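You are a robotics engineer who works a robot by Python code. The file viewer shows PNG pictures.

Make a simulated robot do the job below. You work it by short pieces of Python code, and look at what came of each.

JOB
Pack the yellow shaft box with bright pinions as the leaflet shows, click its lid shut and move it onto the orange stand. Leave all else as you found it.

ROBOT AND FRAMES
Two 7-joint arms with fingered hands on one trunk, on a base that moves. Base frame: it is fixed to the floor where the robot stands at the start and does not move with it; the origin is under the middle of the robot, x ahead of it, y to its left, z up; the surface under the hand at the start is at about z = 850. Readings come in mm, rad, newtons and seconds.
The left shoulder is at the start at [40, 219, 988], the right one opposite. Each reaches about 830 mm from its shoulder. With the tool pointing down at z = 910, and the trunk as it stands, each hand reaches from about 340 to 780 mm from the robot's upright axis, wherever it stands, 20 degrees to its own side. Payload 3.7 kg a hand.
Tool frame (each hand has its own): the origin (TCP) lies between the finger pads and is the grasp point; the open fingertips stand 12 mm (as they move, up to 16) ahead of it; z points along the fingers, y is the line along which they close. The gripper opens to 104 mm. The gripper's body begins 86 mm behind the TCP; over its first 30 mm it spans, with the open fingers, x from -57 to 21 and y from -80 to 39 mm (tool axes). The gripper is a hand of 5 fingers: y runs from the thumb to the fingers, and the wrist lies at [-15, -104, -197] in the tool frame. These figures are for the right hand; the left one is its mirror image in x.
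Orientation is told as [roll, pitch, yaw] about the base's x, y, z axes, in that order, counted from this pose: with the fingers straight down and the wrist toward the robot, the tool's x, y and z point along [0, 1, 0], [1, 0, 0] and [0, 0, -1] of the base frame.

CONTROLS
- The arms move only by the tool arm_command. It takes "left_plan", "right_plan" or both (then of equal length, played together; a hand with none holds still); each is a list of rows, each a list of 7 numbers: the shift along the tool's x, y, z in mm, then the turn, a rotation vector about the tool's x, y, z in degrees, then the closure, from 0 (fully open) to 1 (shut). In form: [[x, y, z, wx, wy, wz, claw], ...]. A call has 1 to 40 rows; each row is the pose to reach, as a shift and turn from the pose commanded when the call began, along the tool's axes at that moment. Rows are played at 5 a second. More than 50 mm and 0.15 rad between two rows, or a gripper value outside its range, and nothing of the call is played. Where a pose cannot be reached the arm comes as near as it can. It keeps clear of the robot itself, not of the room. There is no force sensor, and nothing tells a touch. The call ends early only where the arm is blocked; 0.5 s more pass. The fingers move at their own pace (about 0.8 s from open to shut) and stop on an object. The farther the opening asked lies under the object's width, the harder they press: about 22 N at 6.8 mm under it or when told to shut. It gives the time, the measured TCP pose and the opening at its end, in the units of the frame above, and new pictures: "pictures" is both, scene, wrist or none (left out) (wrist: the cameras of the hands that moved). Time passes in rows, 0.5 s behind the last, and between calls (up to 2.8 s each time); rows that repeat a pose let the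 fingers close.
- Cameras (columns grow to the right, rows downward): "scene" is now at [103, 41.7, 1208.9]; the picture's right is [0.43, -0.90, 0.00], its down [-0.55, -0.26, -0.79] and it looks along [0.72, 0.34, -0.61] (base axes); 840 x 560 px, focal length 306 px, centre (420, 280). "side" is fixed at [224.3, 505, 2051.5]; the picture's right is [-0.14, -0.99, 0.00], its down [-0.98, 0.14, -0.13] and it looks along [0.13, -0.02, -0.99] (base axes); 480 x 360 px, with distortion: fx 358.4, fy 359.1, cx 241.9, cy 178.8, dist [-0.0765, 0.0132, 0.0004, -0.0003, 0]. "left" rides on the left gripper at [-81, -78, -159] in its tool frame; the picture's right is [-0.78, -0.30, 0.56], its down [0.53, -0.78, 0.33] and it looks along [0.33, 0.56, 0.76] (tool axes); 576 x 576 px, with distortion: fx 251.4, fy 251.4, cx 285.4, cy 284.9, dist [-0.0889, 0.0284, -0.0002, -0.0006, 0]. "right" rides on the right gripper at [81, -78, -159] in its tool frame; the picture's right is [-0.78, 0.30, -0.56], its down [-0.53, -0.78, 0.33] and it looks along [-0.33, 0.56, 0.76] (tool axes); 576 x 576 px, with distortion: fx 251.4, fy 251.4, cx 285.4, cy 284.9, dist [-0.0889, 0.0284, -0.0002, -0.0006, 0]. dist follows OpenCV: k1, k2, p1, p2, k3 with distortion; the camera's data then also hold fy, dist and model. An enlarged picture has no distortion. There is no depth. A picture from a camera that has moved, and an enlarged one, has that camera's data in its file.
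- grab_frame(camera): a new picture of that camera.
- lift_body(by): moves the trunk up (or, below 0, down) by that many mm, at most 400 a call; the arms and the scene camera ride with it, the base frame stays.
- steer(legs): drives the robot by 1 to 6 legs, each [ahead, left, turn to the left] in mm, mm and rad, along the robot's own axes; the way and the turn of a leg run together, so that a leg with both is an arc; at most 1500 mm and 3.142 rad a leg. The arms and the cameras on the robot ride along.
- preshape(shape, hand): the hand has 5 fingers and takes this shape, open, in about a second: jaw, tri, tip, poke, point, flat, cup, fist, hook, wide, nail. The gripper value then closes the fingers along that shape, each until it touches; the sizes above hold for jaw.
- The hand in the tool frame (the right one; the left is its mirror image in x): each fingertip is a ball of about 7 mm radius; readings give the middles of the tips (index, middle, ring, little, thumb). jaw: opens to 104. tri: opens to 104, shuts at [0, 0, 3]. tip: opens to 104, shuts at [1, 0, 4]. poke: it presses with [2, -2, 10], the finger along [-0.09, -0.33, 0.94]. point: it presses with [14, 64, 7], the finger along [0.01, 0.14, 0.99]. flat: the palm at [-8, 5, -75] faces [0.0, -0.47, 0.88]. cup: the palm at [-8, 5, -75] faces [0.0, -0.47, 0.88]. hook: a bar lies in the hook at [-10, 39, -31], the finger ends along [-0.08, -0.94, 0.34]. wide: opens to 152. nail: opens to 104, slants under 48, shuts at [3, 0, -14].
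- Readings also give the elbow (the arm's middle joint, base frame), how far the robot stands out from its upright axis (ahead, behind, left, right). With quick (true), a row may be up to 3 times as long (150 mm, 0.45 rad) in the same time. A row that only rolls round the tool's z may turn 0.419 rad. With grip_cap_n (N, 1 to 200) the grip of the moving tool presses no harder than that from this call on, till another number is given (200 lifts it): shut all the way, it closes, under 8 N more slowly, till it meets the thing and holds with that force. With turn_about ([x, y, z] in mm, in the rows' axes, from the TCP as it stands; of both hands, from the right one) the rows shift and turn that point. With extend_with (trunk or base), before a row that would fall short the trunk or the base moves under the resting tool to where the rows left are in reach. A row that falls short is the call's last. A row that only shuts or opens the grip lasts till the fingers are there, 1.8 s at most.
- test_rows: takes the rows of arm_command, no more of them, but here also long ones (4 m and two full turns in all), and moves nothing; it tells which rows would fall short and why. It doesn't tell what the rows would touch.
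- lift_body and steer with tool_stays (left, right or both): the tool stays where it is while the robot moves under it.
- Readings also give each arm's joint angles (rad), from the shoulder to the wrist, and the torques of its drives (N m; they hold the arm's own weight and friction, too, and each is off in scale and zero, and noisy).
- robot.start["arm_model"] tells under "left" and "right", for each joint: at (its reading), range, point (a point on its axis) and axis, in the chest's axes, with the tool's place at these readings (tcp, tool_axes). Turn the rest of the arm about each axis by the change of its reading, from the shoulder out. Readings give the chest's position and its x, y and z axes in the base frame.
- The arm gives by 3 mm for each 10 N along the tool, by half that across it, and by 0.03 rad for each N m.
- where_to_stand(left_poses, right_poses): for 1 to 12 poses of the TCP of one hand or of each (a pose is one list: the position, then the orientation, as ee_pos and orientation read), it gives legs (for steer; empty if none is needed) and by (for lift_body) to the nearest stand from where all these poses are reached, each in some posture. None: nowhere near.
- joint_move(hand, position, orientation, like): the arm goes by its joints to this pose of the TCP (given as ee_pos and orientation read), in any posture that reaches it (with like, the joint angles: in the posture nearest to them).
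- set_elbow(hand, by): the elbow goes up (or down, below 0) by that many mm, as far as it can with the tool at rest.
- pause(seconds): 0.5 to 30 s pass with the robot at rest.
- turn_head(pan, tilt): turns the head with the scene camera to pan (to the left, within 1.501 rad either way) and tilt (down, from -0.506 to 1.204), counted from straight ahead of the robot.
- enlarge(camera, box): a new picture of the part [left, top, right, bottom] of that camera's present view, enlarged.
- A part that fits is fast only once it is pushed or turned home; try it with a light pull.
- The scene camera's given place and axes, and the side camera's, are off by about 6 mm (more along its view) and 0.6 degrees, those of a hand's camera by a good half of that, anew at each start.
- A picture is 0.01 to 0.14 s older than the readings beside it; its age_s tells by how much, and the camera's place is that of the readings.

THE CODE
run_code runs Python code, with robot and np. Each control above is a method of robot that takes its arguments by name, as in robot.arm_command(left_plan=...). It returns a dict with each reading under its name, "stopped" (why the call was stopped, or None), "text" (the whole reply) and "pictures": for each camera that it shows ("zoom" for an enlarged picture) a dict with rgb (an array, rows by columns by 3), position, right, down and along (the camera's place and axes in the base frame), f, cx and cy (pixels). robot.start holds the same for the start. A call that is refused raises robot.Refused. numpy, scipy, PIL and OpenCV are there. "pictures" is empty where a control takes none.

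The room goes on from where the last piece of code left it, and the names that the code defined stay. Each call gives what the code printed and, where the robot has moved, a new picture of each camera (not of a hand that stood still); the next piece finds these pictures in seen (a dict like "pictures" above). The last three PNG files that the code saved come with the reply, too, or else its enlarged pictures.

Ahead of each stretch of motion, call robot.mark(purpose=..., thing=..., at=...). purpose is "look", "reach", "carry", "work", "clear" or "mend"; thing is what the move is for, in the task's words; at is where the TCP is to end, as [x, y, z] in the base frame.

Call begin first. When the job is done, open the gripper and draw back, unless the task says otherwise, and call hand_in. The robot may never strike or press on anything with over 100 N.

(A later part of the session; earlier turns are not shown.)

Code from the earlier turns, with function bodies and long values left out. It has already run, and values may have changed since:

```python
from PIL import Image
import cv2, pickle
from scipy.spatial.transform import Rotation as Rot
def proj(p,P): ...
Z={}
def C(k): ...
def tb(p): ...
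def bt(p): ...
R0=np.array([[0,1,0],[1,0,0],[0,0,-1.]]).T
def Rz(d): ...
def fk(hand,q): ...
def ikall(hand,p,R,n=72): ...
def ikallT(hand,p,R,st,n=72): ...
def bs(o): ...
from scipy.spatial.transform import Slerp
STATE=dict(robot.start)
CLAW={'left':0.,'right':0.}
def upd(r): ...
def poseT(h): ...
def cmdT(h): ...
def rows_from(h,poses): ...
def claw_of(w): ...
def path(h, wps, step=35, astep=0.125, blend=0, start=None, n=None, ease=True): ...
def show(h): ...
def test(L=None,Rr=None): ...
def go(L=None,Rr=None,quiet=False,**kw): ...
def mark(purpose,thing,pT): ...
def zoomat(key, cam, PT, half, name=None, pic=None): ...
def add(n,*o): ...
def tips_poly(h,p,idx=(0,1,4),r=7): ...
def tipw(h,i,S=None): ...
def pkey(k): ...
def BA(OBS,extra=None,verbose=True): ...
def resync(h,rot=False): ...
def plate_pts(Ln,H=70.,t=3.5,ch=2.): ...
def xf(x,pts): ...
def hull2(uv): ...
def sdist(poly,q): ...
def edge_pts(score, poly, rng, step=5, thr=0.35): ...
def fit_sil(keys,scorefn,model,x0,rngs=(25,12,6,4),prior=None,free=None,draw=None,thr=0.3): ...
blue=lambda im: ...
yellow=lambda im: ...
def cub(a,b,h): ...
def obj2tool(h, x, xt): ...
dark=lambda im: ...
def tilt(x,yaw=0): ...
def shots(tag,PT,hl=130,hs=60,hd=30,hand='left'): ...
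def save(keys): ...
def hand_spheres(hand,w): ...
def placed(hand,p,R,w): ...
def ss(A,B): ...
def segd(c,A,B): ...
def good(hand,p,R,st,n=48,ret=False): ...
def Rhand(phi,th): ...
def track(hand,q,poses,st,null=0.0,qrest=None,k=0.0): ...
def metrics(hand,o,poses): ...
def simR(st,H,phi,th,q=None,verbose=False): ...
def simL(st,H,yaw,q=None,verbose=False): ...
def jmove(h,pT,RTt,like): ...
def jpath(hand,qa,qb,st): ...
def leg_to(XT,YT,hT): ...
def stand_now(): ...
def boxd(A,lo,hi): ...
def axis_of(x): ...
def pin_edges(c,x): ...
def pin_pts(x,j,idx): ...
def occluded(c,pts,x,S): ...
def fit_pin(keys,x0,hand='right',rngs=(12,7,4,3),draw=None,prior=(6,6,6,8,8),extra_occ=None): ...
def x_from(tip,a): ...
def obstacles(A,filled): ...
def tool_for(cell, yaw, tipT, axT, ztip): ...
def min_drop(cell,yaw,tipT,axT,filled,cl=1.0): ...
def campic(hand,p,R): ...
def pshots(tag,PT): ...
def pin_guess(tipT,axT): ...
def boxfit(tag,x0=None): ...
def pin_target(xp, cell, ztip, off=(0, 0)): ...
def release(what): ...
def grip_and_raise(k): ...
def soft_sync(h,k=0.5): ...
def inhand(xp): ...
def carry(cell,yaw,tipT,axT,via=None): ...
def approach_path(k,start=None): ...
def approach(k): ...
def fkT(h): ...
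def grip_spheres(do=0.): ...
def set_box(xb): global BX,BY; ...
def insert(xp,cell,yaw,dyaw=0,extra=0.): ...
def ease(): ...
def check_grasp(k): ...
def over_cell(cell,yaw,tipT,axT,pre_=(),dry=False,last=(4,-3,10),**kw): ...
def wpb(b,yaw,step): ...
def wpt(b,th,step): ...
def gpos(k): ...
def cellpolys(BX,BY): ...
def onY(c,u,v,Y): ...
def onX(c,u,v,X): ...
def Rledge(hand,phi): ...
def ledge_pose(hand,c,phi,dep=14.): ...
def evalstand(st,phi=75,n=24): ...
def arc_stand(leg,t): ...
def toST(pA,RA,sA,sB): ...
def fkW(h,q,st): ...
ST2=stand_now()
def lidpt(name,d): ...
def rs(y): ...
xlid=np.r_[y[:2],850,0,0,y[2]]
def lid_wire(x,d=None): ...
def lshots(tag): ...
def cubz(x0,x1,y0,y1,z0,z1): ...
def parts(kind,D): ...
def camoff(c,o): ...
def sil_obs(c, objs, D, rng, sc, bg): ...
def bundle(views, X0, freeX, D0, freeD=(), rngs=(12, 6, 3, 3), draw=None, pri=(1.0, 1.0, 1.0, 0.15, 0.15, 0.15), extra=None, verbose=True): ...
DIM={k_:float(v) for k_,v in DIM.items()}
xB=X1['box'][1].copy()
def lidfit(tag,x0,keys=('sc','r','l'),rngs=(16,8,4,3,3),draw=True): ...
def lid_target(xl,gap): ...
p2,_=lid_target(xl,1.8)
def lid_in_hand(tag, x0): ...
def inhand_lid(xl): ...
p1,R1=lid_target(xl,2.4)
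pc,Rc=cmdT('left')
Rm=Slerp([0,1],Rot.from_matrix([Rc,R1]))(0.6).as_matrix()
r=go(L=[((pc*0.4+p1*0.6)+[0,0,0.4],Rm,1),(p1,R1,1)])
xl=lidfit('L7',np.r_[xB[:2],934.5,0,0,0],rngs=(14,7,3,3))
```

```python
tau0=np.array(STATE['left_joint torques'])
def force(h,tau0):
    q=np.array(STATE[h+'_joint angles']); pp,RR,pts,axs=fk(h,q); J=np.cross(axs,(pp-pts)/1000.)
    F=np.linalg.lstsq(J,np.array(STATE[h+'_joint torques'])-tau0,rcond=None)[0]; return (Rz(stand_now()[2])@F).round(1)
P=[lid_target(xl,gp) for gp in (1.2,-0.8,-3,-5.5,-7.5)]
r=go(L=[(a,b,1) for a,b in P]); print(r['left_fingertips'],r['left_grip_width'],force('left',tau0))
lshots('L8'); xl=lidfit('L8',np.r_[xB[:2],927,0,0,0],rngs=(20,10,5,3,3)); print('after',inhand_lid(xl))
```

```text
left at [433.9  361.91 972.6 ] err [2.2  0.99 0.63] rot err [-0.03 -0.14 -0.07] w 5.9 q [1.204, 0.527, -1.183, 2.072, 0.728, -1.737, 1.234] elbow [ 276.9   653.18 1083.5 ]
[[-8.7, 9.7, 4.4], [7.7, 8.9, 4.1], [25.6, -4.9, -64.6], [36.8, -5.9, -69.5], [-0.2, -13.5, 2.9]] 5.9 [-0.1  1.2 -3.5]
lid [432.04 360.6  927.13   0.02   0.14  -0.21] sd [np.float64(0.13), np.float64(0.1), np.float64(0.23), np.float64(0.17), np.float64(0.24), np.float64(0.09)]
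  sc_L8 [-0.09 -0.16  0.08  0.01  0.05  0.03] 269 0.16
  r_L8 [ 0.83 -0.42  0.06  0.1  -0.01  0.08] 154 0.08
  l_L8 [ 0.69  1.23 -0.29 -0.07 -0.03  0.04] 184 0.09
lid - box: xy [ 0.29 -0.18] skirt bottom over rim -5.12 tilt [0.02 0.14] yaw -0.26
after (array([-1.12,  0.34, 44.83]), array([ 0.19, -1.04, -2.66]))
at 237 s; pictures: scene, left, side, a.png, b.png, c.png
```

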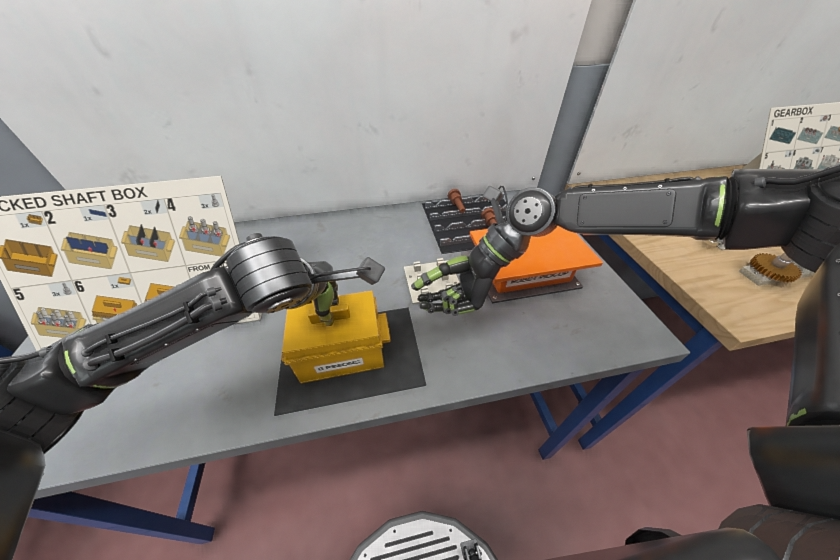

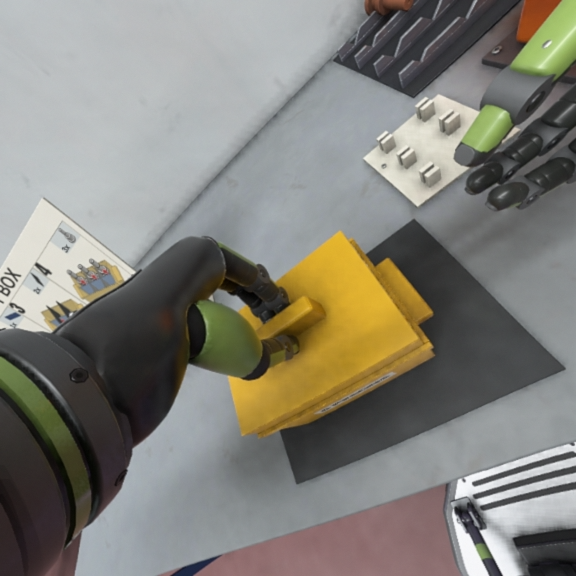

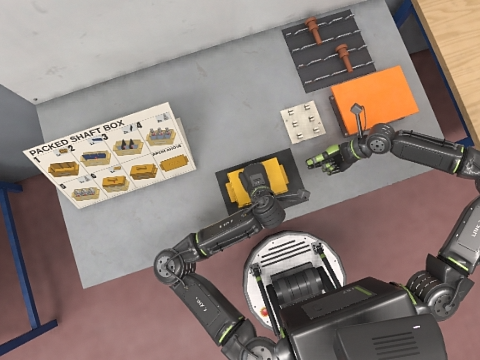

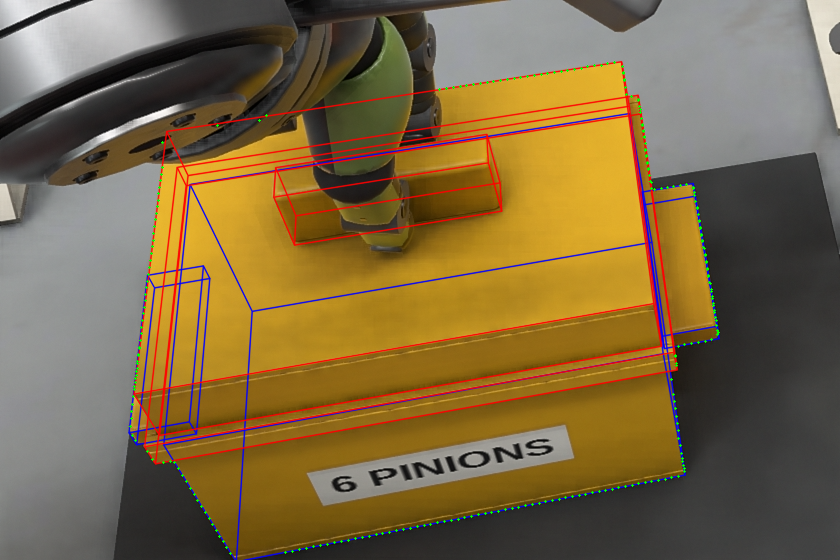

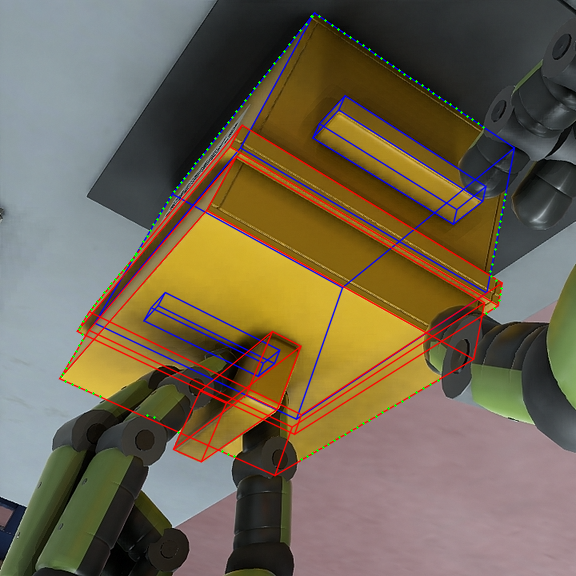

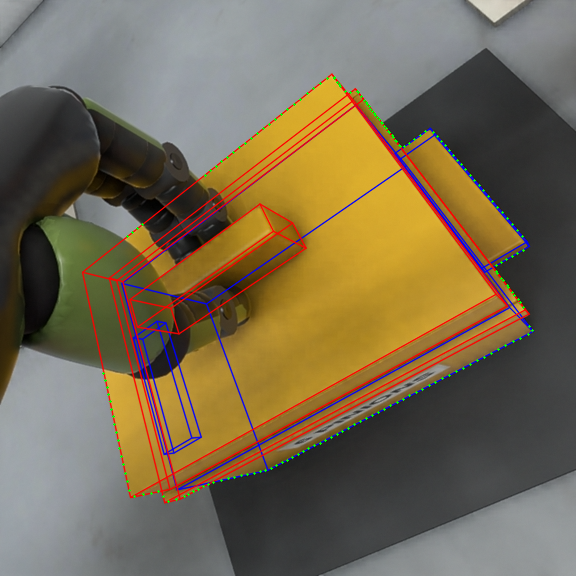

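```python
pP,RP=cmdT('left'); mark('work','lid',pP-[0,0,3])
r=go(L=[(pP-[0,0,z],RP,1) for z in (3,6.5,10,13,13)]); print(r['left_fingertips'],r['left_grip_width'],force('left',tau0))
lshots('L9'); xl=lidfit('L9',np.r_[xB[:2],925.5,0,0,0],rngs=(14,7,3,3)); print('after',inhand_lid(xl))
```

```text
left at [433.92 362.   972.3 ] err [ 2.22  1.09 13.33] rot err [-0.38 -0.18  0.1 ] w 7.3 q [1.196, 0.529, -1.182, 2.066, 0.719, -1.724, 1.23] elbow [ 269.51  655.   1083.3 ]
[[-9.1, 10.1, 4.4], [7.0, 9.2, 4.1], [25.6, -4.9, -64.6], [36.8, -5.9, -69.5], [-0.2, -13.5, 2.9]] 7.3 [  2.1  -0.2 -22.9]
lid [431.71 360.76 925.97   0.     0.15  -0.15] sd [np.float64(0.14), np.float64(0.1), np.float64(0.23), np.float64(0.16), np.float64(0.26), np.float64(0.1)]
  sc_L9 [ 0.03  0.04 -0.02 -0.01  0.04  0.03] 259 0.18
  r_L9 [ 2.29 -0.36 -0.2   0.07  0.04  0.04] 152 0.07
  l_L9 [ 0.29  0.94 -0.53 -0.08 -0.12  0.01] 184 0.1
lid - box: xy [-0.04 -0.02] skirt bottom over rim -6.28 tilt [0.   0.15] yaw -0.2
after (array([-0.76,  0.  , 32.99]), array([ 0.2 , -1.06, -2.72]))
at 238 s; pictures: scene, side, a.png, b.png, c.png
```

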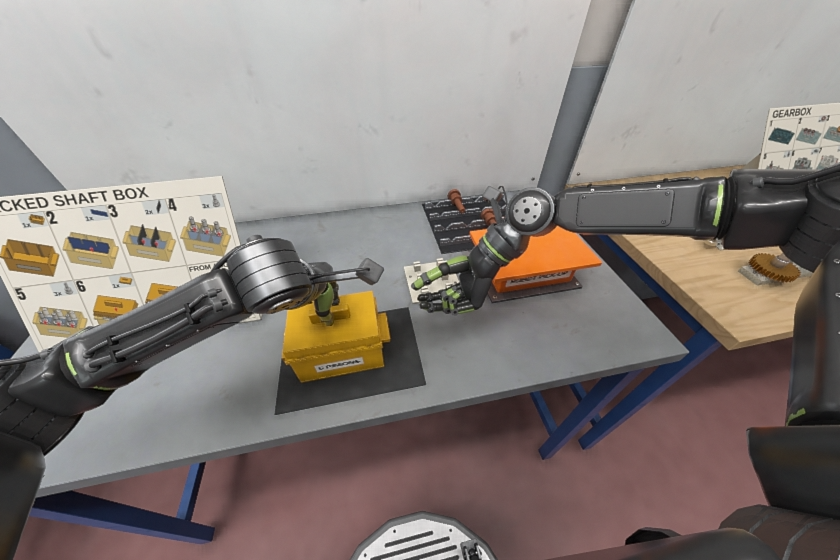

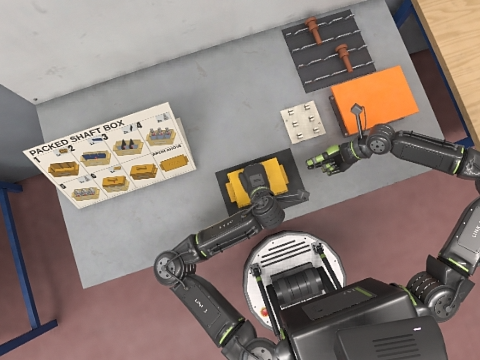

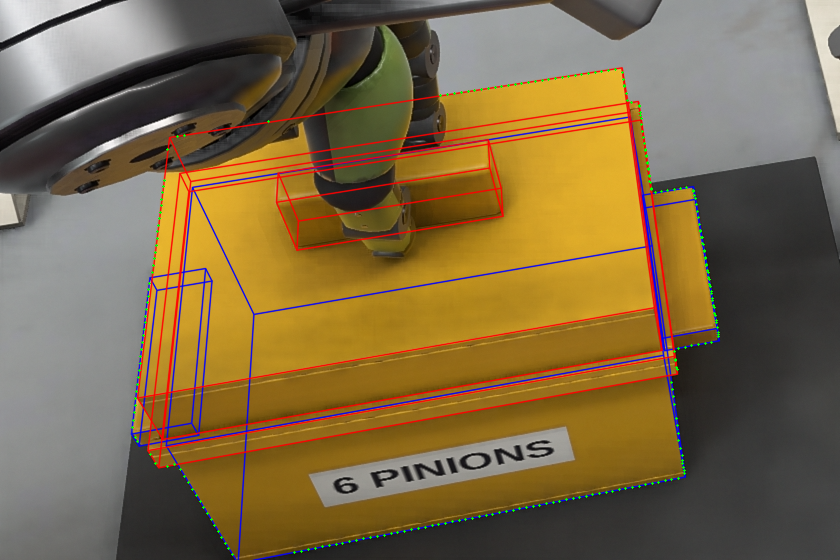

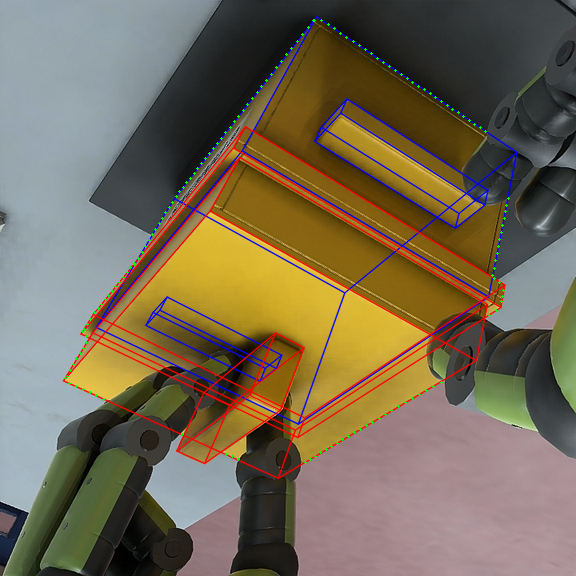

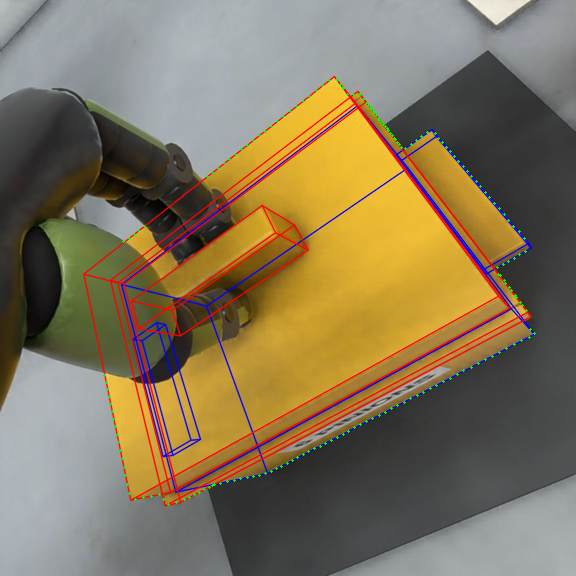

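```python
r=go(L=[(pP-[0,0,z],RP,1) for z in (17,19.5)]); print(r['left_fingertips'],force('left',tau0))
lshots('L10'); xl=lidfit('L10',xl,rngs=(7,3,3),draw=False)
r=go(L=[(pP+[0,0,z],RP,1) for z in (-12,-4,1,4,5.5,5.5)]); print(r['left_fingertips'],r['left_grip_width'],force('left',tau0))
lshots('L11'); xl=lidfit('L11',xl,rngs=(20,10,5,3,3)); print('after',inhand_lid(xl))
```

```text
left at [433.9  361.91 972.1 ] err [ 2.2   0.99 19.63] rot err [-0.56 -0.34 -0.02] w 7.7 q [1.192, 0.531, -1.18, 2.066, 0.716, -1.719, 1.229] elbow [ 271.39  654.74 1076.8 ]
[[-8.3, 10.3, 4.1], [7.0, 9.2, 4.1], [25.6, -4.9, -64.6], [36.8, -5.9, -69.5], [-0.2, -13.5, 2.9]] [  2.1  -1.2 -34.7]
lid [431.72 360.76 925.94   0.02   0.1   -0.14] sd [np.float64(0.14), np.float64(0.1), np.float64(0.23), np.float64(0.16), np.float64(0.25), np.float64(0.1)]
  sc_L10 [ 0.01 -0.02 -0.17  0.    0.04  0.04] 258 0.17
  r_L10 [ 0.88 -0.98  0.1   0.21  0.04  0.13] 149 0.07
  l_L10 [ 1.18  1.11 -2.   -0.03 -0.03  0.07] 186 0.09
lid - box: xy [-0.03 -0.03] skirt bottom over rim -6.31 tilt [0.02 0.1 ] yaw -0.19
left at [432.14 361.73 973.  ] err [ 0.44  0.82 -4.47] rot err [ 0.16  0.25 -0.02] w 7.0 q [1.201, 0.524, -1.175, 2.077, 0.73, -1.749, 1.23] elbow [ 276.47  650.92 1084.2 ]
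[[-8.3, 10.0, 3.6], [7.0, 9.2, 4.1], [25.6, -4.9, -64.6], [36.8, -5.9, -69.5], [-1.2, -13.7, 3.0]] 7.0 [-2.   1.1 11.5]
lid [431.71 360.76 925.98   0.02   0.13  -0.14] sd [np.float64(0.13), np.float64(0.1), np.float64(0.22), np.float64(0.14), np.float64(0.24), np.float64(0.09)]
  sc_L11 [-0.32 -0.09  0.12 -0.    0.05  0.03] 260 0.13
  r_L11 [ 1.55  0.04 -0.57  0.04  0.01  0.01] 155 0.07
  l_L11 [-0.12  0.62 -0.23 -0.03  0.    0.02] 183 0.09
lid - box: xy [-0.04 -0.02] skirt bottom over rim -6.27 tilt [0.02 0.13] yaw -0.19
after (array([-1.1 , -0.  , 51.48]), array([ 0.19, -1.04, -2.74]))
at 240 s; pictures: scene, side, a.png, b.png, c.png
```

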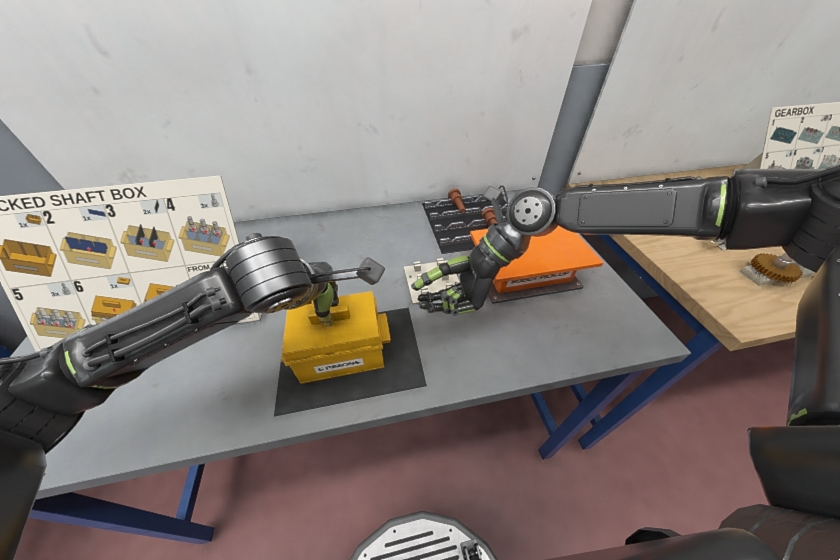

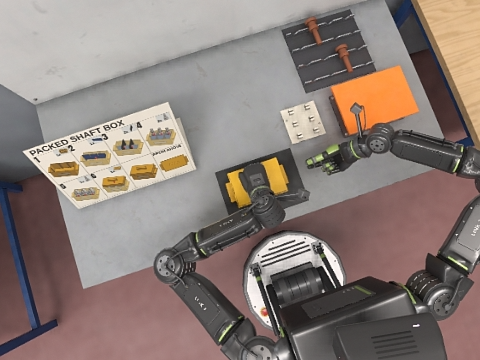

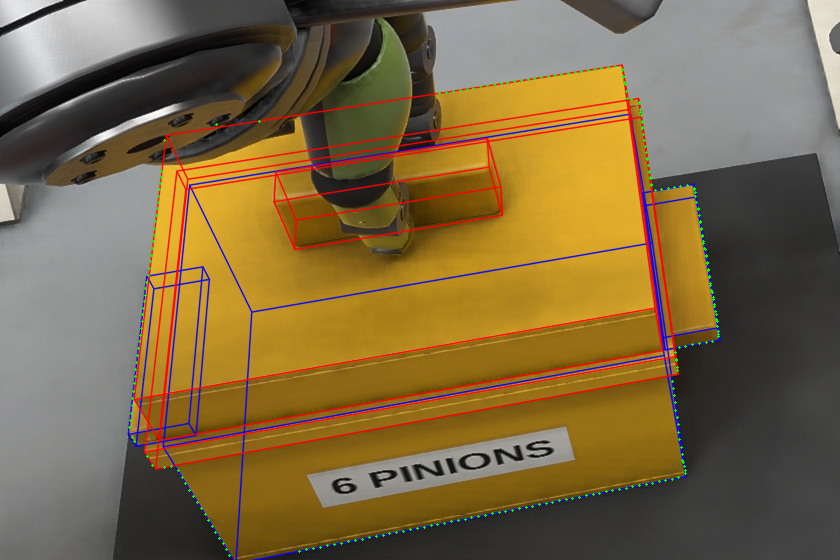

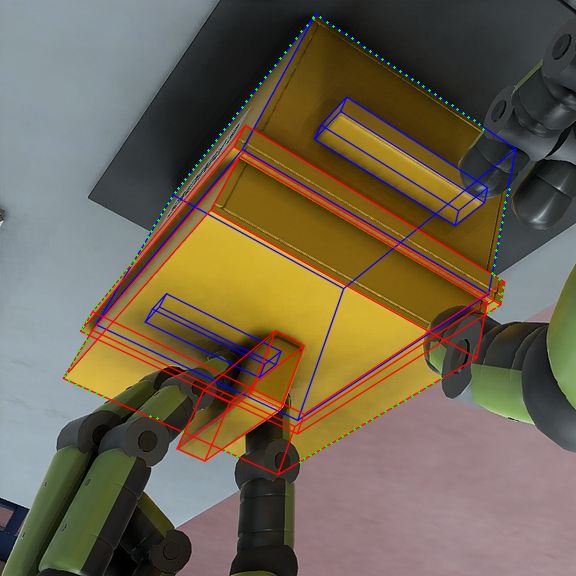

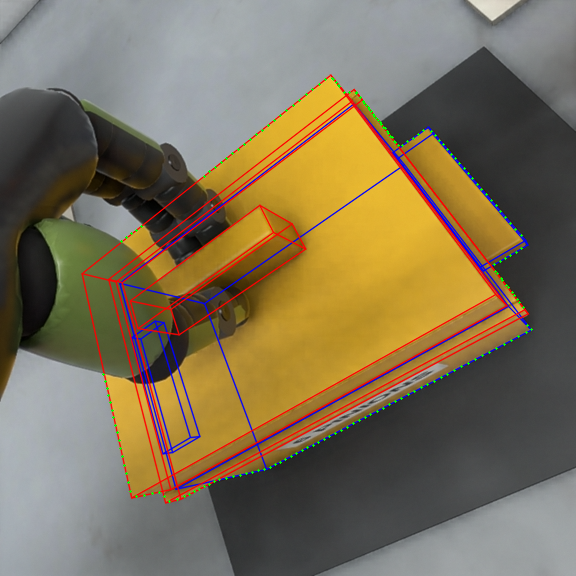

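```python
p,R=poseT('right'); print(p,STATE['right_fingertips'])
zoomat('sc_H','scene',p+[0,-30,-10],45); zoomat('l_H','left',p+[0,-20,-10],70)
def draw_spheres(key,S,name):
    c=C(key); im=c['rgb'].copy()
    for s in S:
        P=tb(s[:3]); uv=proj(c,P)[0]; rr=s[3]*c['f']/((P-c['position'])@c['along'])
        cv2.circle(im,tuple(np.round(uv*16).astype(int)),int(rr*16),(255,0,0),1,cv2.LINE_AA,4)
    Image.fromarray(im).save(name)
S=placed('right',p,R,28); draw_spheres('sc_H',S[:38],'a.png'); draw_spheres('l_H',S[:38],'b.png'); Image.fromarray(Z['sc_H']['rgb']).save('c.png')
print(hand_spheres('right',28)[:30].round(0).tolist())
```

```text
[429.4  197.95 991.2 ] [[9.5, 20.3, 3.8], [-9.4, 21.5, 3.6], [-24.6, -6.9, -55.5], [-36.1, -8.1, -61.6], [-0.1, -22.2, 2.3]]
[[8.0, 21.0, 4.0, 7.0], [9.0, 25.0, -4.0, 8.0], [9.0, 29.0, -12.0, 9.0], [9.0, 29.0, -12.0, 9.0], [10.0, 32.0, -24.0, 9.0], [10.0, 35.0, -35.0, 9.0], [10.0, 35.0, -35.0, 9.0], [10.0, 31.0, -47.0, 10.0], [10.0, 28.0, -60.0, 11.0], [10.0, 25.0, -72.0, 12.0], [-8.0, 21.0, 4.0, 7.0], [-9.0, 26.0, -3.0, 8.0], [-9.0, 32.0, -10.0, 9.0], [-9.0, 32.0, -10.0, 9.0], [-10.0, 37.0, -22.0, 9.0], [-10.0, 42.0, -33.0, 9.0], [-10.0, 42.0, -33.0, 9.0], [-10.0, 37.0, -46.0, 10.0], [-10.0, 33.0, -59.0, 11.0], [-10.0, 28.0, -72.0, 12.0], [0.0, -21.0, 4.0, 8.0], [0.0, -27.0, -4.0, 9.0], [0.0, -33.0, -12.0, 10.0], [0.0, -33.0, -12.0, 10.0], [0.0, -40.0, -24.0, 11.0], [0.0, -47.0, -35.0, 12.0], [0.0, -46.0, -58.0, 20.0], [0.0, -41.0, -74.0, 20.0], [0.0, -35.0, -90.0, 20.0], [-25.0, -6.0, -57.0, 8.0]]
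at 240 s; pictures: a.png, b.png, c.png
```

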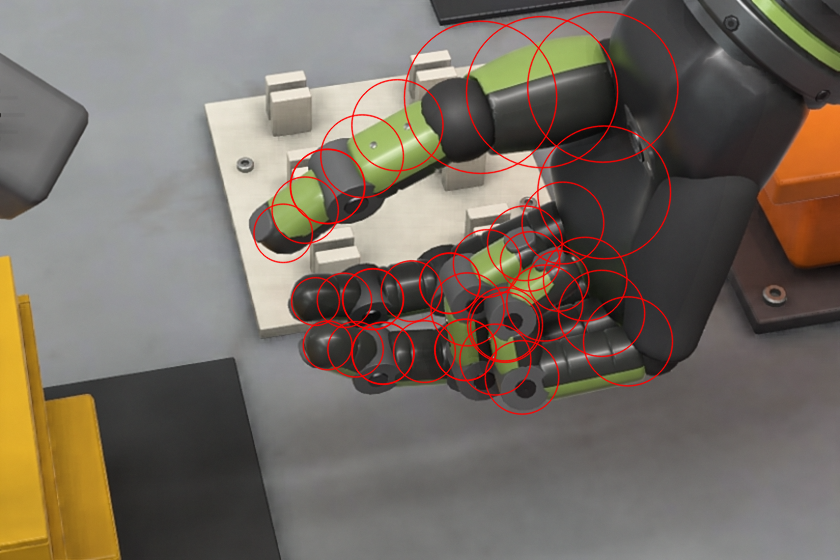

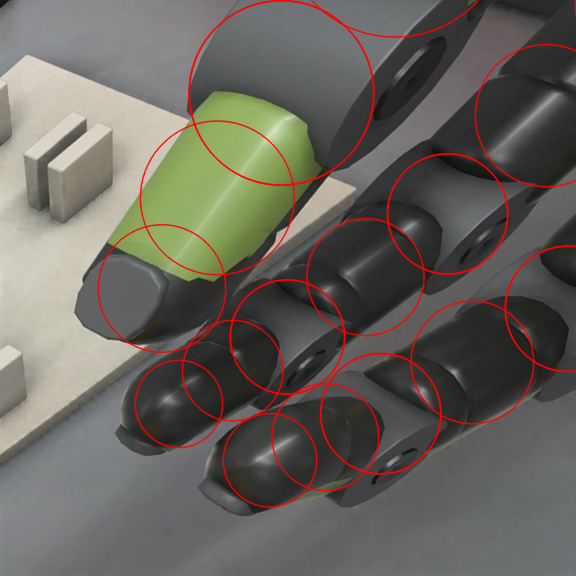

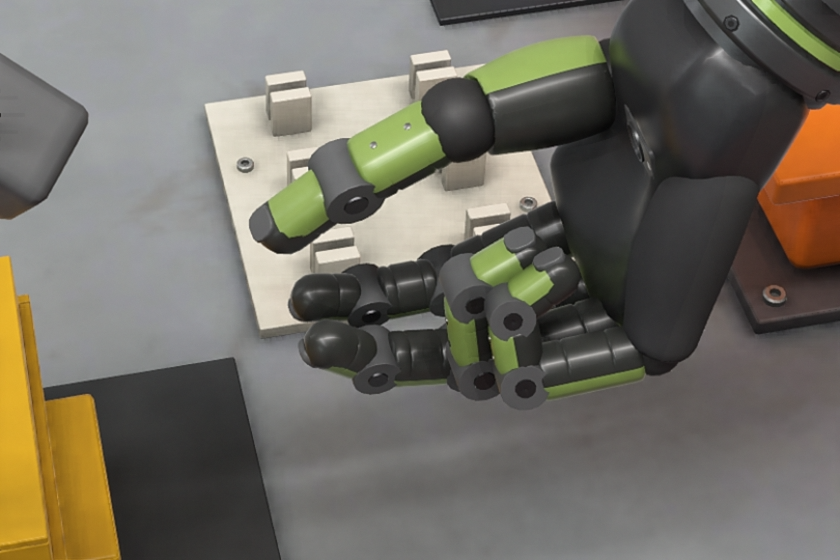

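```python
PHI=82; LZ=xB[2]+54.7   # ledge mid height
def lpose(h,dep,dz=0.,c=None):
    c=xB if c is None else c; s=-1 if h=='right' else 1
    return np.r_[c[:2],c[2]+54.7+dz]+Rz(c[5])@[0,s*(DIM['b']/2+dep),0],Rz(c[5])@Rledge(h,PHI)
def box_clear(S,c=None):
    c=xB if c is None else c; o=np.array(c[:3]); d=[]
    for P in parts('box',DIM): d.append(boxd(S,P.min(0)+o,P.max(0)+o))
    for P in parts('lid',DIM): d.append(boxd(S,P.min(0)+o+[0,0,73.2],P.max(0)+o+[0,0,73.2]))
    return min(d)
pe,Re=lpose('left',36,0.5); q0=np.array(STATE['left_joint angles'])
Q,E=ikallT('left',pe,Re,ST2,72); i=np.argmin(np.linalg.norm(Q-q0,axis=1)+10*(Q[:,5]>0)); q1=Q[i]; print(q1)
pc,Rc=cmdT('left'); sl=Slerp([0,1],Rot.from_matrix([Rc,Re]))
L0=[(pP+[0,0,1.5],RP,1),(pP+[0,0,2],RP,claw_of(22)),(pP+[0,2,9],RP,claw_of(30))]
L=path('left',[(pP+[0,22,28],sl(0.06).as_matrix(),claw_of(30),20),(np.array([431,445,1000.]),sl(0.4).as_matrix(),claw_of(28),30),(np.array([431,492,955.]),sl(0.8).as_matrix(),claw_of(24),28),(pe+[0,10,10],Re,claw_of(21),18),(pe,Re,claw_of(21),9)],blend=1.0,start=L0[-1],astep=0.135)
o=track('left',q0,L,ST2,0.12); print(len(L),metrics('left',o,L),o[-1][0],o[-1][2][3])
print([round(box_clear(placed('left',a[0],a[1],104*(1-a[2])))) for a in L]); print([round((placed('left',a[0],a[1],104*(1-a[2]))@[0,0,1,-1]).min()-852.8) for a in L])
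pr,Rr_=lpose('right',36,0.5)
Rr=path('right',[(pr+[0,-14,22],Rr_,claw_of(22),14),(pr,Rr_,claw_of(21),7)],blend=1.0)
o=track('right',STATE['right_joint angles'],Rr,ST2,0.12); print(len(Rr),metrics('right',o,Rr),o[-1][0],o[-1][2][3])
print([round(box_clear(placed('right',a[0],a[1],104*(1-a[2])))) for a in Rr]); print([round((placed('right',a[0],a[1],104*(1-a[2]))@[0,0,1,-1]).min()-852.8) for a in Rr])
print('rack',min(boxd(placed('right',a[0],a[1],22),[524,74,850],[648,200,882]) for a in Rr),'stand',min(boxd(placed('right',a[0],a[1],22),[480,-221,850],[649.5,28.5,939.5]) for a in Rr))
pc_r=cmdT('right'); n_=len(L0)+len(L); RrF=[(pc_r[0],pc_r[1],CLAW['right'])]*(n_-len(Rr))+Rr
test(L=L0+L,Rr=RrF)
```

```text
[ 0.61  0.9  -0.62  1.6   1.77 -1.37  1.93]
19 [  0.26  34.11 155.91   0.     1.19   0.1 ] [ 0.83  1.02 -0.99  1.6   1.95 -1.19  1.87] [ 148.66  772.22 1065.91]
[8, 9, 11, 11, 18, 20, 20, 19, 17, 20, 27, 30, 33, 31, 24, 20, 16, 12, 9]
[120, 129, 132, 130, 128, 126, 124, 118, 110, 101, 91, 82, 72, 59, 44, 30, 20, 14, 12]
10 [  0.48  34.08 235.87   0.     0.66   0.07] [ 1.46  0.81 -1.88  1.72  2.17 -0.66  2.05] [ 242.48 -144.05 1145.87]
[75, 63, 50, 38, 28, 21, 17, 14, 12, 9]
[93, 80, 67, 54, 42, 32, 26, 20, 14, 12]
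rack 70.86283942533807 stand 72.3814258270303
every row is in reach
left fingertips at the last pose, as now bent (base frame): [[346.0, 547.0, 897.0], [330.0, 544.0, 898.0], [300.0, 606.0, 922.0], [287.0, 609.0, 923.0], [338.0, 544.0, 921.0]]
right fingertips at the last pose, as now bent (base frame): [[387.0, 326.0, 886.0], [370.0, 323.0, 885.0], [365.0, 265.0, 922.0], [355.0, 257.0, 924.0], [378.0, 329.0, 929.0]]
at 240 s; pictures: scene, side
```

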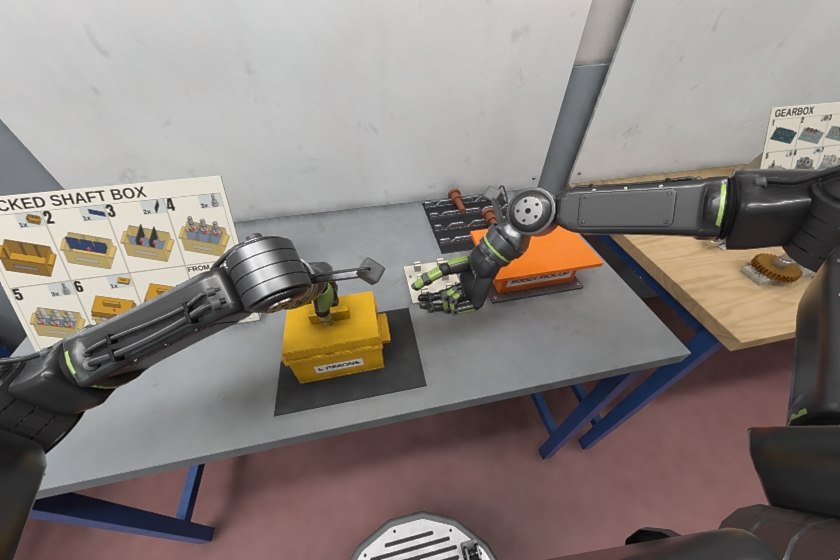

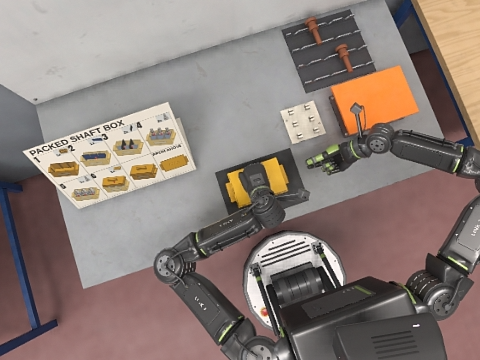

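```python
mark('clear','lid',L0[-1][0])
r=go(L=L0,grip_cap_n=200); print(r['left_fingertips'])
assert r['left_grip_width']>24
mark('reach','yellow shaft box',pe)
Rr=path('right',[(pr+[0,-14,22],Rr_,claw_of(22),14),(pr,Rr_,claw_of(21),7)],blend=1.0,n=len(L))
r=go(L=L,Rr=Rr); print(r['left_fingertips'],r['right_fingertips'],fkT('left')[0],fkT('right')[0])
def bshots(tag,c=None):
    c=xB if c is None else c
    zoomat('sc_'+tag,'scene',np.array(c[:3])+[0,0,60],66,'a.png'); zoomat('l_'+tag,'left',np.array(c[:3])+[0,60,55],120,'b.png'); zoomat('r_'+tag,'right',np.array(c[:3])+[0,-60,55],120,'c.png')
bshots('G1')
```

```text
left at [432.53 363.8  981.5 ] err [0.83 0.88 0.53] rot err [ 0.04  0.14 -0.02] w 31.2 q [1.21, 0.529, -1.159, 2.082, 0.744, -1.758, 1.223] elbow [ 274.94  655.7  1085.4 ]
[[-8.5, 22.1, 3.5], [9.1, 22.2, 4.6], [25.4, -6.1, -57.4], [36.0, -8.5, -61.9], [0.2, -23.4, 3.1]]
left at [433.76 474.83 907.3 ] err [ 2.1   0.11 -0.7 ] rot err [-0.11 -0.29 -0.03] w 22.1 q [0.567, 0.857, -0.531, 1.595, 1.712, -1.428, 1.934] elbow [ 135.99  742.77 1006.  ]
right at [432.03 245.39 907.  ] err [ 0.19 -1.45 -1.  ] rot err [-0.07 -0.04  0.14] w 19.7 q [1.574, 0.775, -2.033, 1.71, 2.33, -0.595, 1.939] elbow [ 247.32 -135.85 1168.3 ]
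[[-8.5, 17.9, 3.6], [9.3, 17.5, 4.3], [24.9, -6.7, -55.3], [36.0, -8.5, -61.9], [0.7, -19.4, 3.1]] [[9.5, 18.3, 4.0], [-9.1, 17.8, 3.5], [-24.6, -6.9, -55.5], [-35.6, -7.8, -61.4], [-0.2, -17.4, 4.0]] [432.97 474.95 909.59] [432.25 245.35 909.65]
at 247 s; pictures: scene, right, left, side, a.png, b.png, c.png
```

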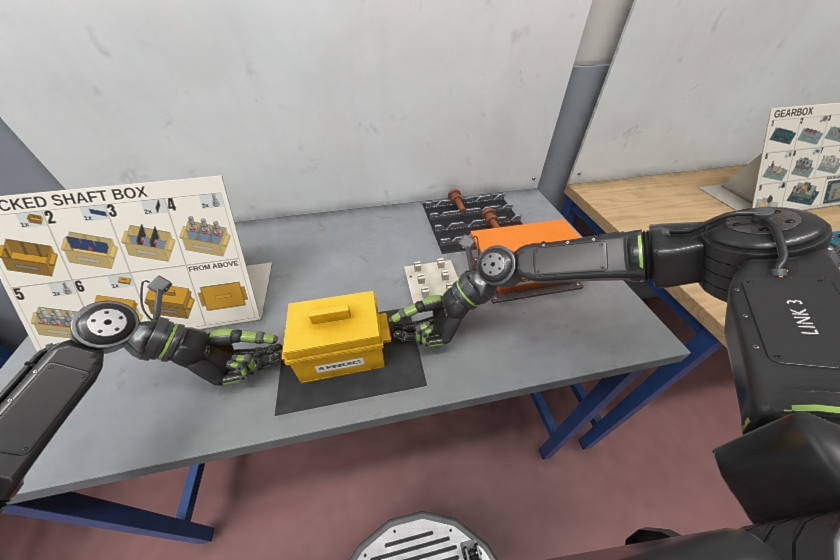

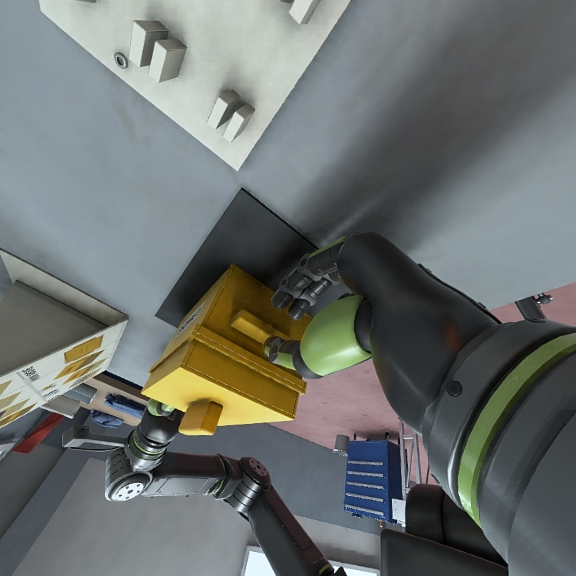

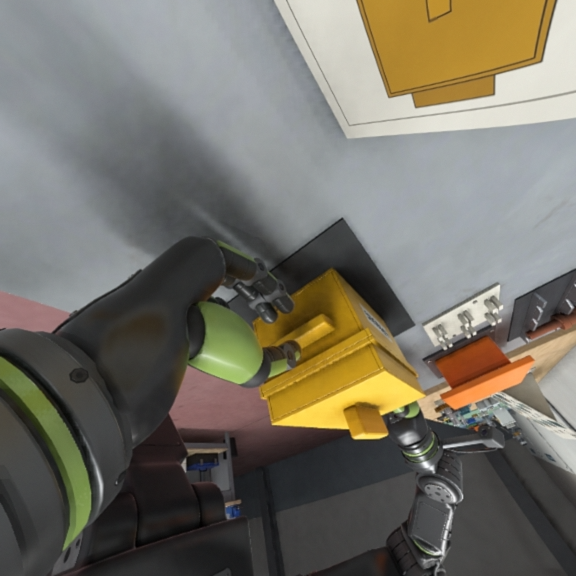

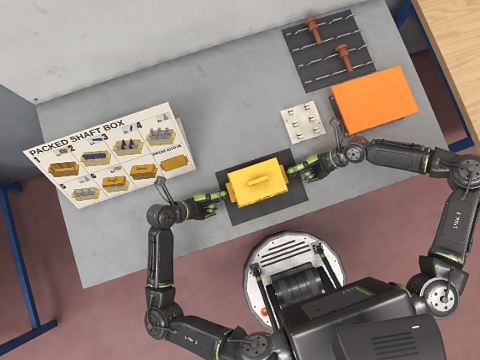

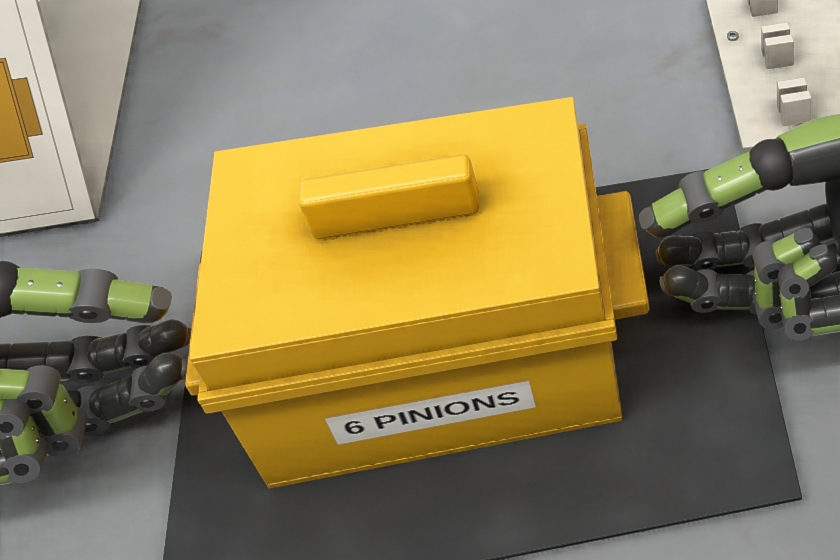

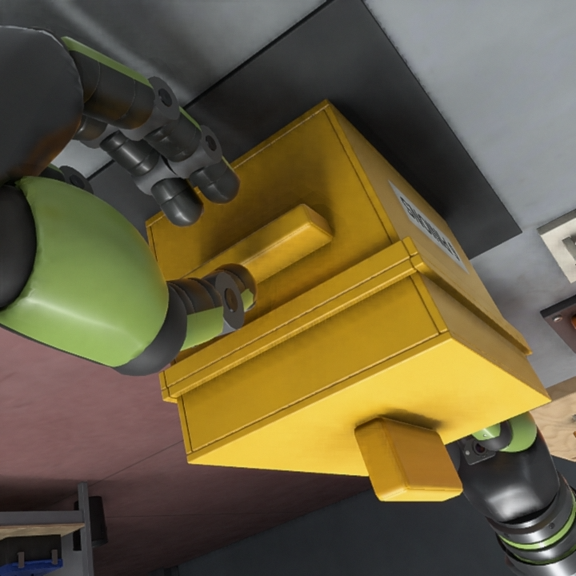

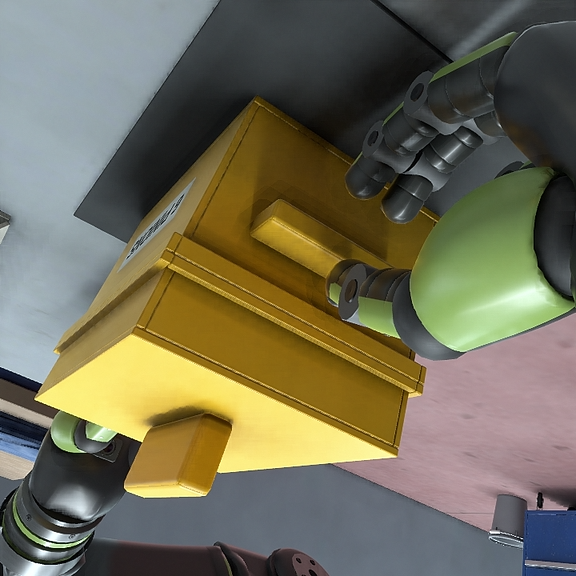

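```python
xLid=xl.copy()
def handfit(tag,xb,xl_,keys=('sc','l','r'),draw=True):
    X,D,O=bundle({k_+'_'+tag:['box','lid'] for k_ in keys},{'box':('box',xb),'lid':('lid',xl_)},{'lid':[2]},DIM,rngs=(12,6,3,3),draw={k_+'_'+tag:n+'.png' for k_,n in zip(keys,'abc')} if draw else None,pri=(2,2,2,.3,.3,.3))
    out={}
    for k_,o in zip(keys,O):
        c=C(k_+'_'+tag); out[k_]=camoff(c,o)
        if k_ in 'lr':
            h={'l':'left','r':'right'}[k_]; pw=np.array(STATE[h+'_ee_pos']); dR=Rot.from_rotvec(np.radians(o[3:6])).as_matrix()
            out[h]=bt(np.array(c['position'])+o[:3]+dR@(pw-np.array(c['position']))); print(h,'TCP by camera',out[h],'cmd',cmdT(h)[0])
    return out
HF=handfit('G1',xB,xLid)
# ledge corners on the +X' end face, X'=xB+31.5
for k_,pts,Y in (('r',((249,234),(278,198),(272,216),(300,215)),0),('l',((334,238),(303,204),(311,224),(326,222)),0)):
    print(k_,[ (onX(HF[k_],u,v,xB[0]+31.5)-xB[:3]).round(1).tolist() for u,v in pts])
```

```text
lid [431.71 360.76 925.96   0.02   0.13  -0.14] sd [np.float64(0.22)]
  sc_G1 [ 0.07  0.03  0.17 -0.02  0.08  0.05] 234 0.1
  l_G1 [-0.2   0.6  -1.71  0.08  0.07 -0.06] 88 0.07
  r_G1 [ 0.53  0.81  0.26  0.11  0.03 -0.02] 117 0.09
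left TCP by camera [433.41 475.73 905.42] cmd [431.66 474.73 908.  ]
right TCP by camera [432.74 246.33 907.57] cmd [431.84 246.84 908.  ]
r [[31.5, -79.3, 59.2], [31.5, -94.9, 49.8], [31.5, -96.6, 58.5], [31.5, -122.2, 69.0]]
l [[31.5, 78.7, 58.9], [31.5, 96.7, 51.4], [31.5, 96.8, 60.0], [31.5, 80.0, 52.3]]
at 247 s; pictures: a.png, b.png, c.png
```

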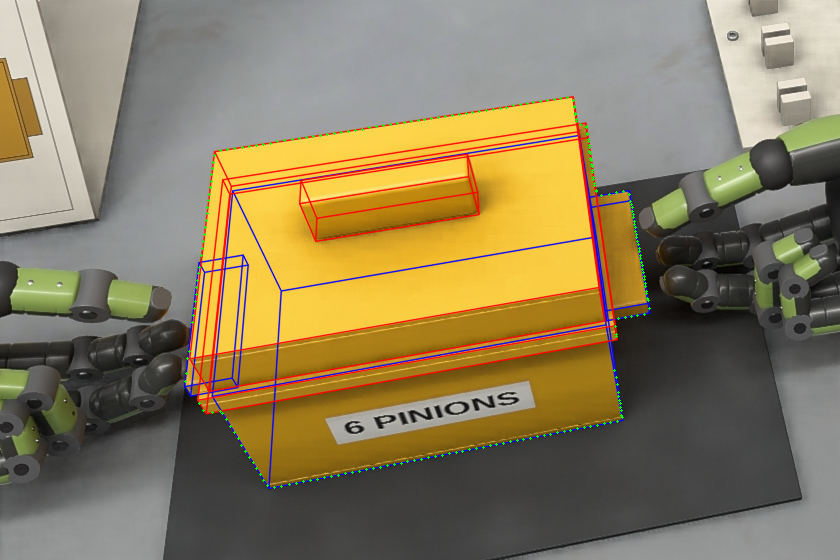

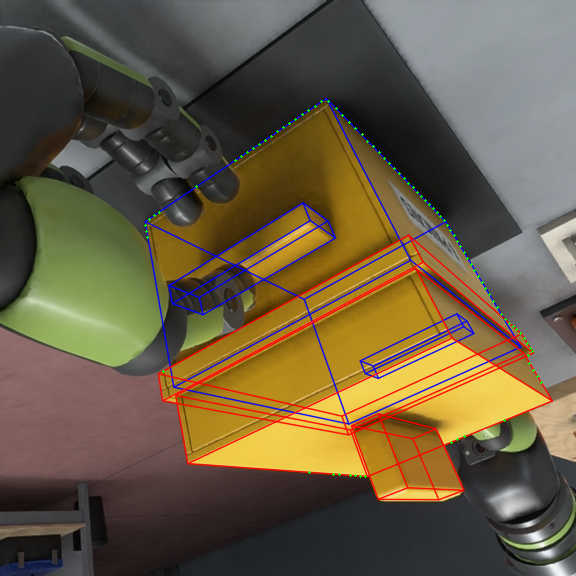

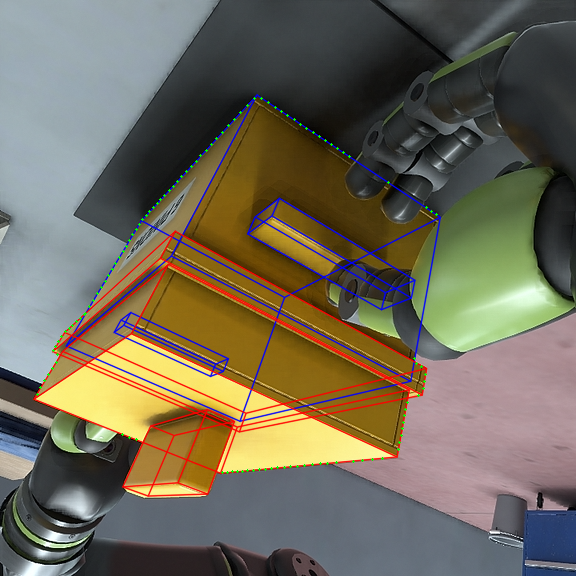

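```python
COR={'left':np.array([-1.6,-0.9,1.8]),'right':np.array([-0.9,0.5,2.0])}
def lp(h,dep,w,phi=86,dz=0.):
    global PHI
    PHI=phi; p,R=lpose(h,dep,dz); return (p+COR[h],R,claw_of(w) if w>0 else 1.0)
seq=[(31,21,84),(25,18,86),(20,14.8,86),(16.5,11.6,86),(14.8,11.6,86)]
L=[lp('left',*s) for s in seq]; Rr=[lp('right',*s) for s in seq]
for h,P in (('left',L),('right',Rr)):
    o=track(h,STATE[h+'_joint angles'],P,ST2,0.12); print(h,metrics(h,o,P),[round((placed(h,a[0],a[1],104*(1-a[2]))@[0,0,1,-1]).min()-852.8) for a in P])
mark('reach','yellow shaft box',L[-1][0])
r=go(L=L,Rr=Rr); print(r['left_fingertips'],r['right_fingertips'])
TAU0={h:np.array(STATE[h+'_joint torques']) for h in ('left','right')}
bshots('G2'); HF=handfit('G2',xB,xLid,draw=False)
zoomat('l_G2z','left',xB[:3]+[0,90,55],55,'b.png'); zoomat('r_G2z','right',xB[:3]+[0,-90,55],55,'c.png')
```

```text
left [ 0.6  34.1  93.7   0.    1.36  0.02] [12, 12, 13, 14, 14]
right [  0.54  34.07 230.02   0.     0.59   0.05] [12, 12, 13, 14, 14]
left at [432.07 452.66 909.4 ] err [2.   0.03 0.1 ] rot err [-0.01  0.24  0.06] w 12.2 q [0.546, 0.817, -0.525, 1.6, 1.737, -1.398, 1.941] elbow [137.03 740.23 997.3 ]
right at [432.04 266.26 909.8 ] err [ 1.12 -2.28  0.3 ] rot err [-0.06  0.02 -0.03] w 12.7 q [1.522, 0.749, -1.998, 1.698, 2.395, -0.553, 1.88] elbow [ 251.48 -129.01 1160.  ]
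[[-7.6, 12.0, 4.5], [8.4, 11.6, 3.2], [25.7, -6.7, -57.6], [36.1, -7.5, -64.0], [0.6, -10.4, 2.4]] [[7.6, 10.9, 2.4], [-8.7, 10.7, 4.0], [-25.2, -7.2, -59.9], [-36.7, -7.8, -63.9], [0.8, -9.5, 2.0]]
lid [431.71 360.76 925.94   0.02   0.13  -0.14] sd [np.float64(0.24)]
  sc_G2 [-0.02  0.39  0.22 -0.06  0.07  0.04] 210 0.09
  l_G2 [ 0.14  1.34 -0.68  0.02 -0.02 -0.  ] 97 0.07
  r_G2 [ 1.28 -0.61  0.06  0.09  0.04  0.18] 115 0.11
left TCP by camera [432.5  453.98 908.64] cmd [430.08 452.63 909.3 ]
right TCP by camera [432.66 265.32 910.16] cmd [430.93 268.54 909.5 ]
at 248 s; pictures: scene, right, left, side, a.png, b.png, c.png
```

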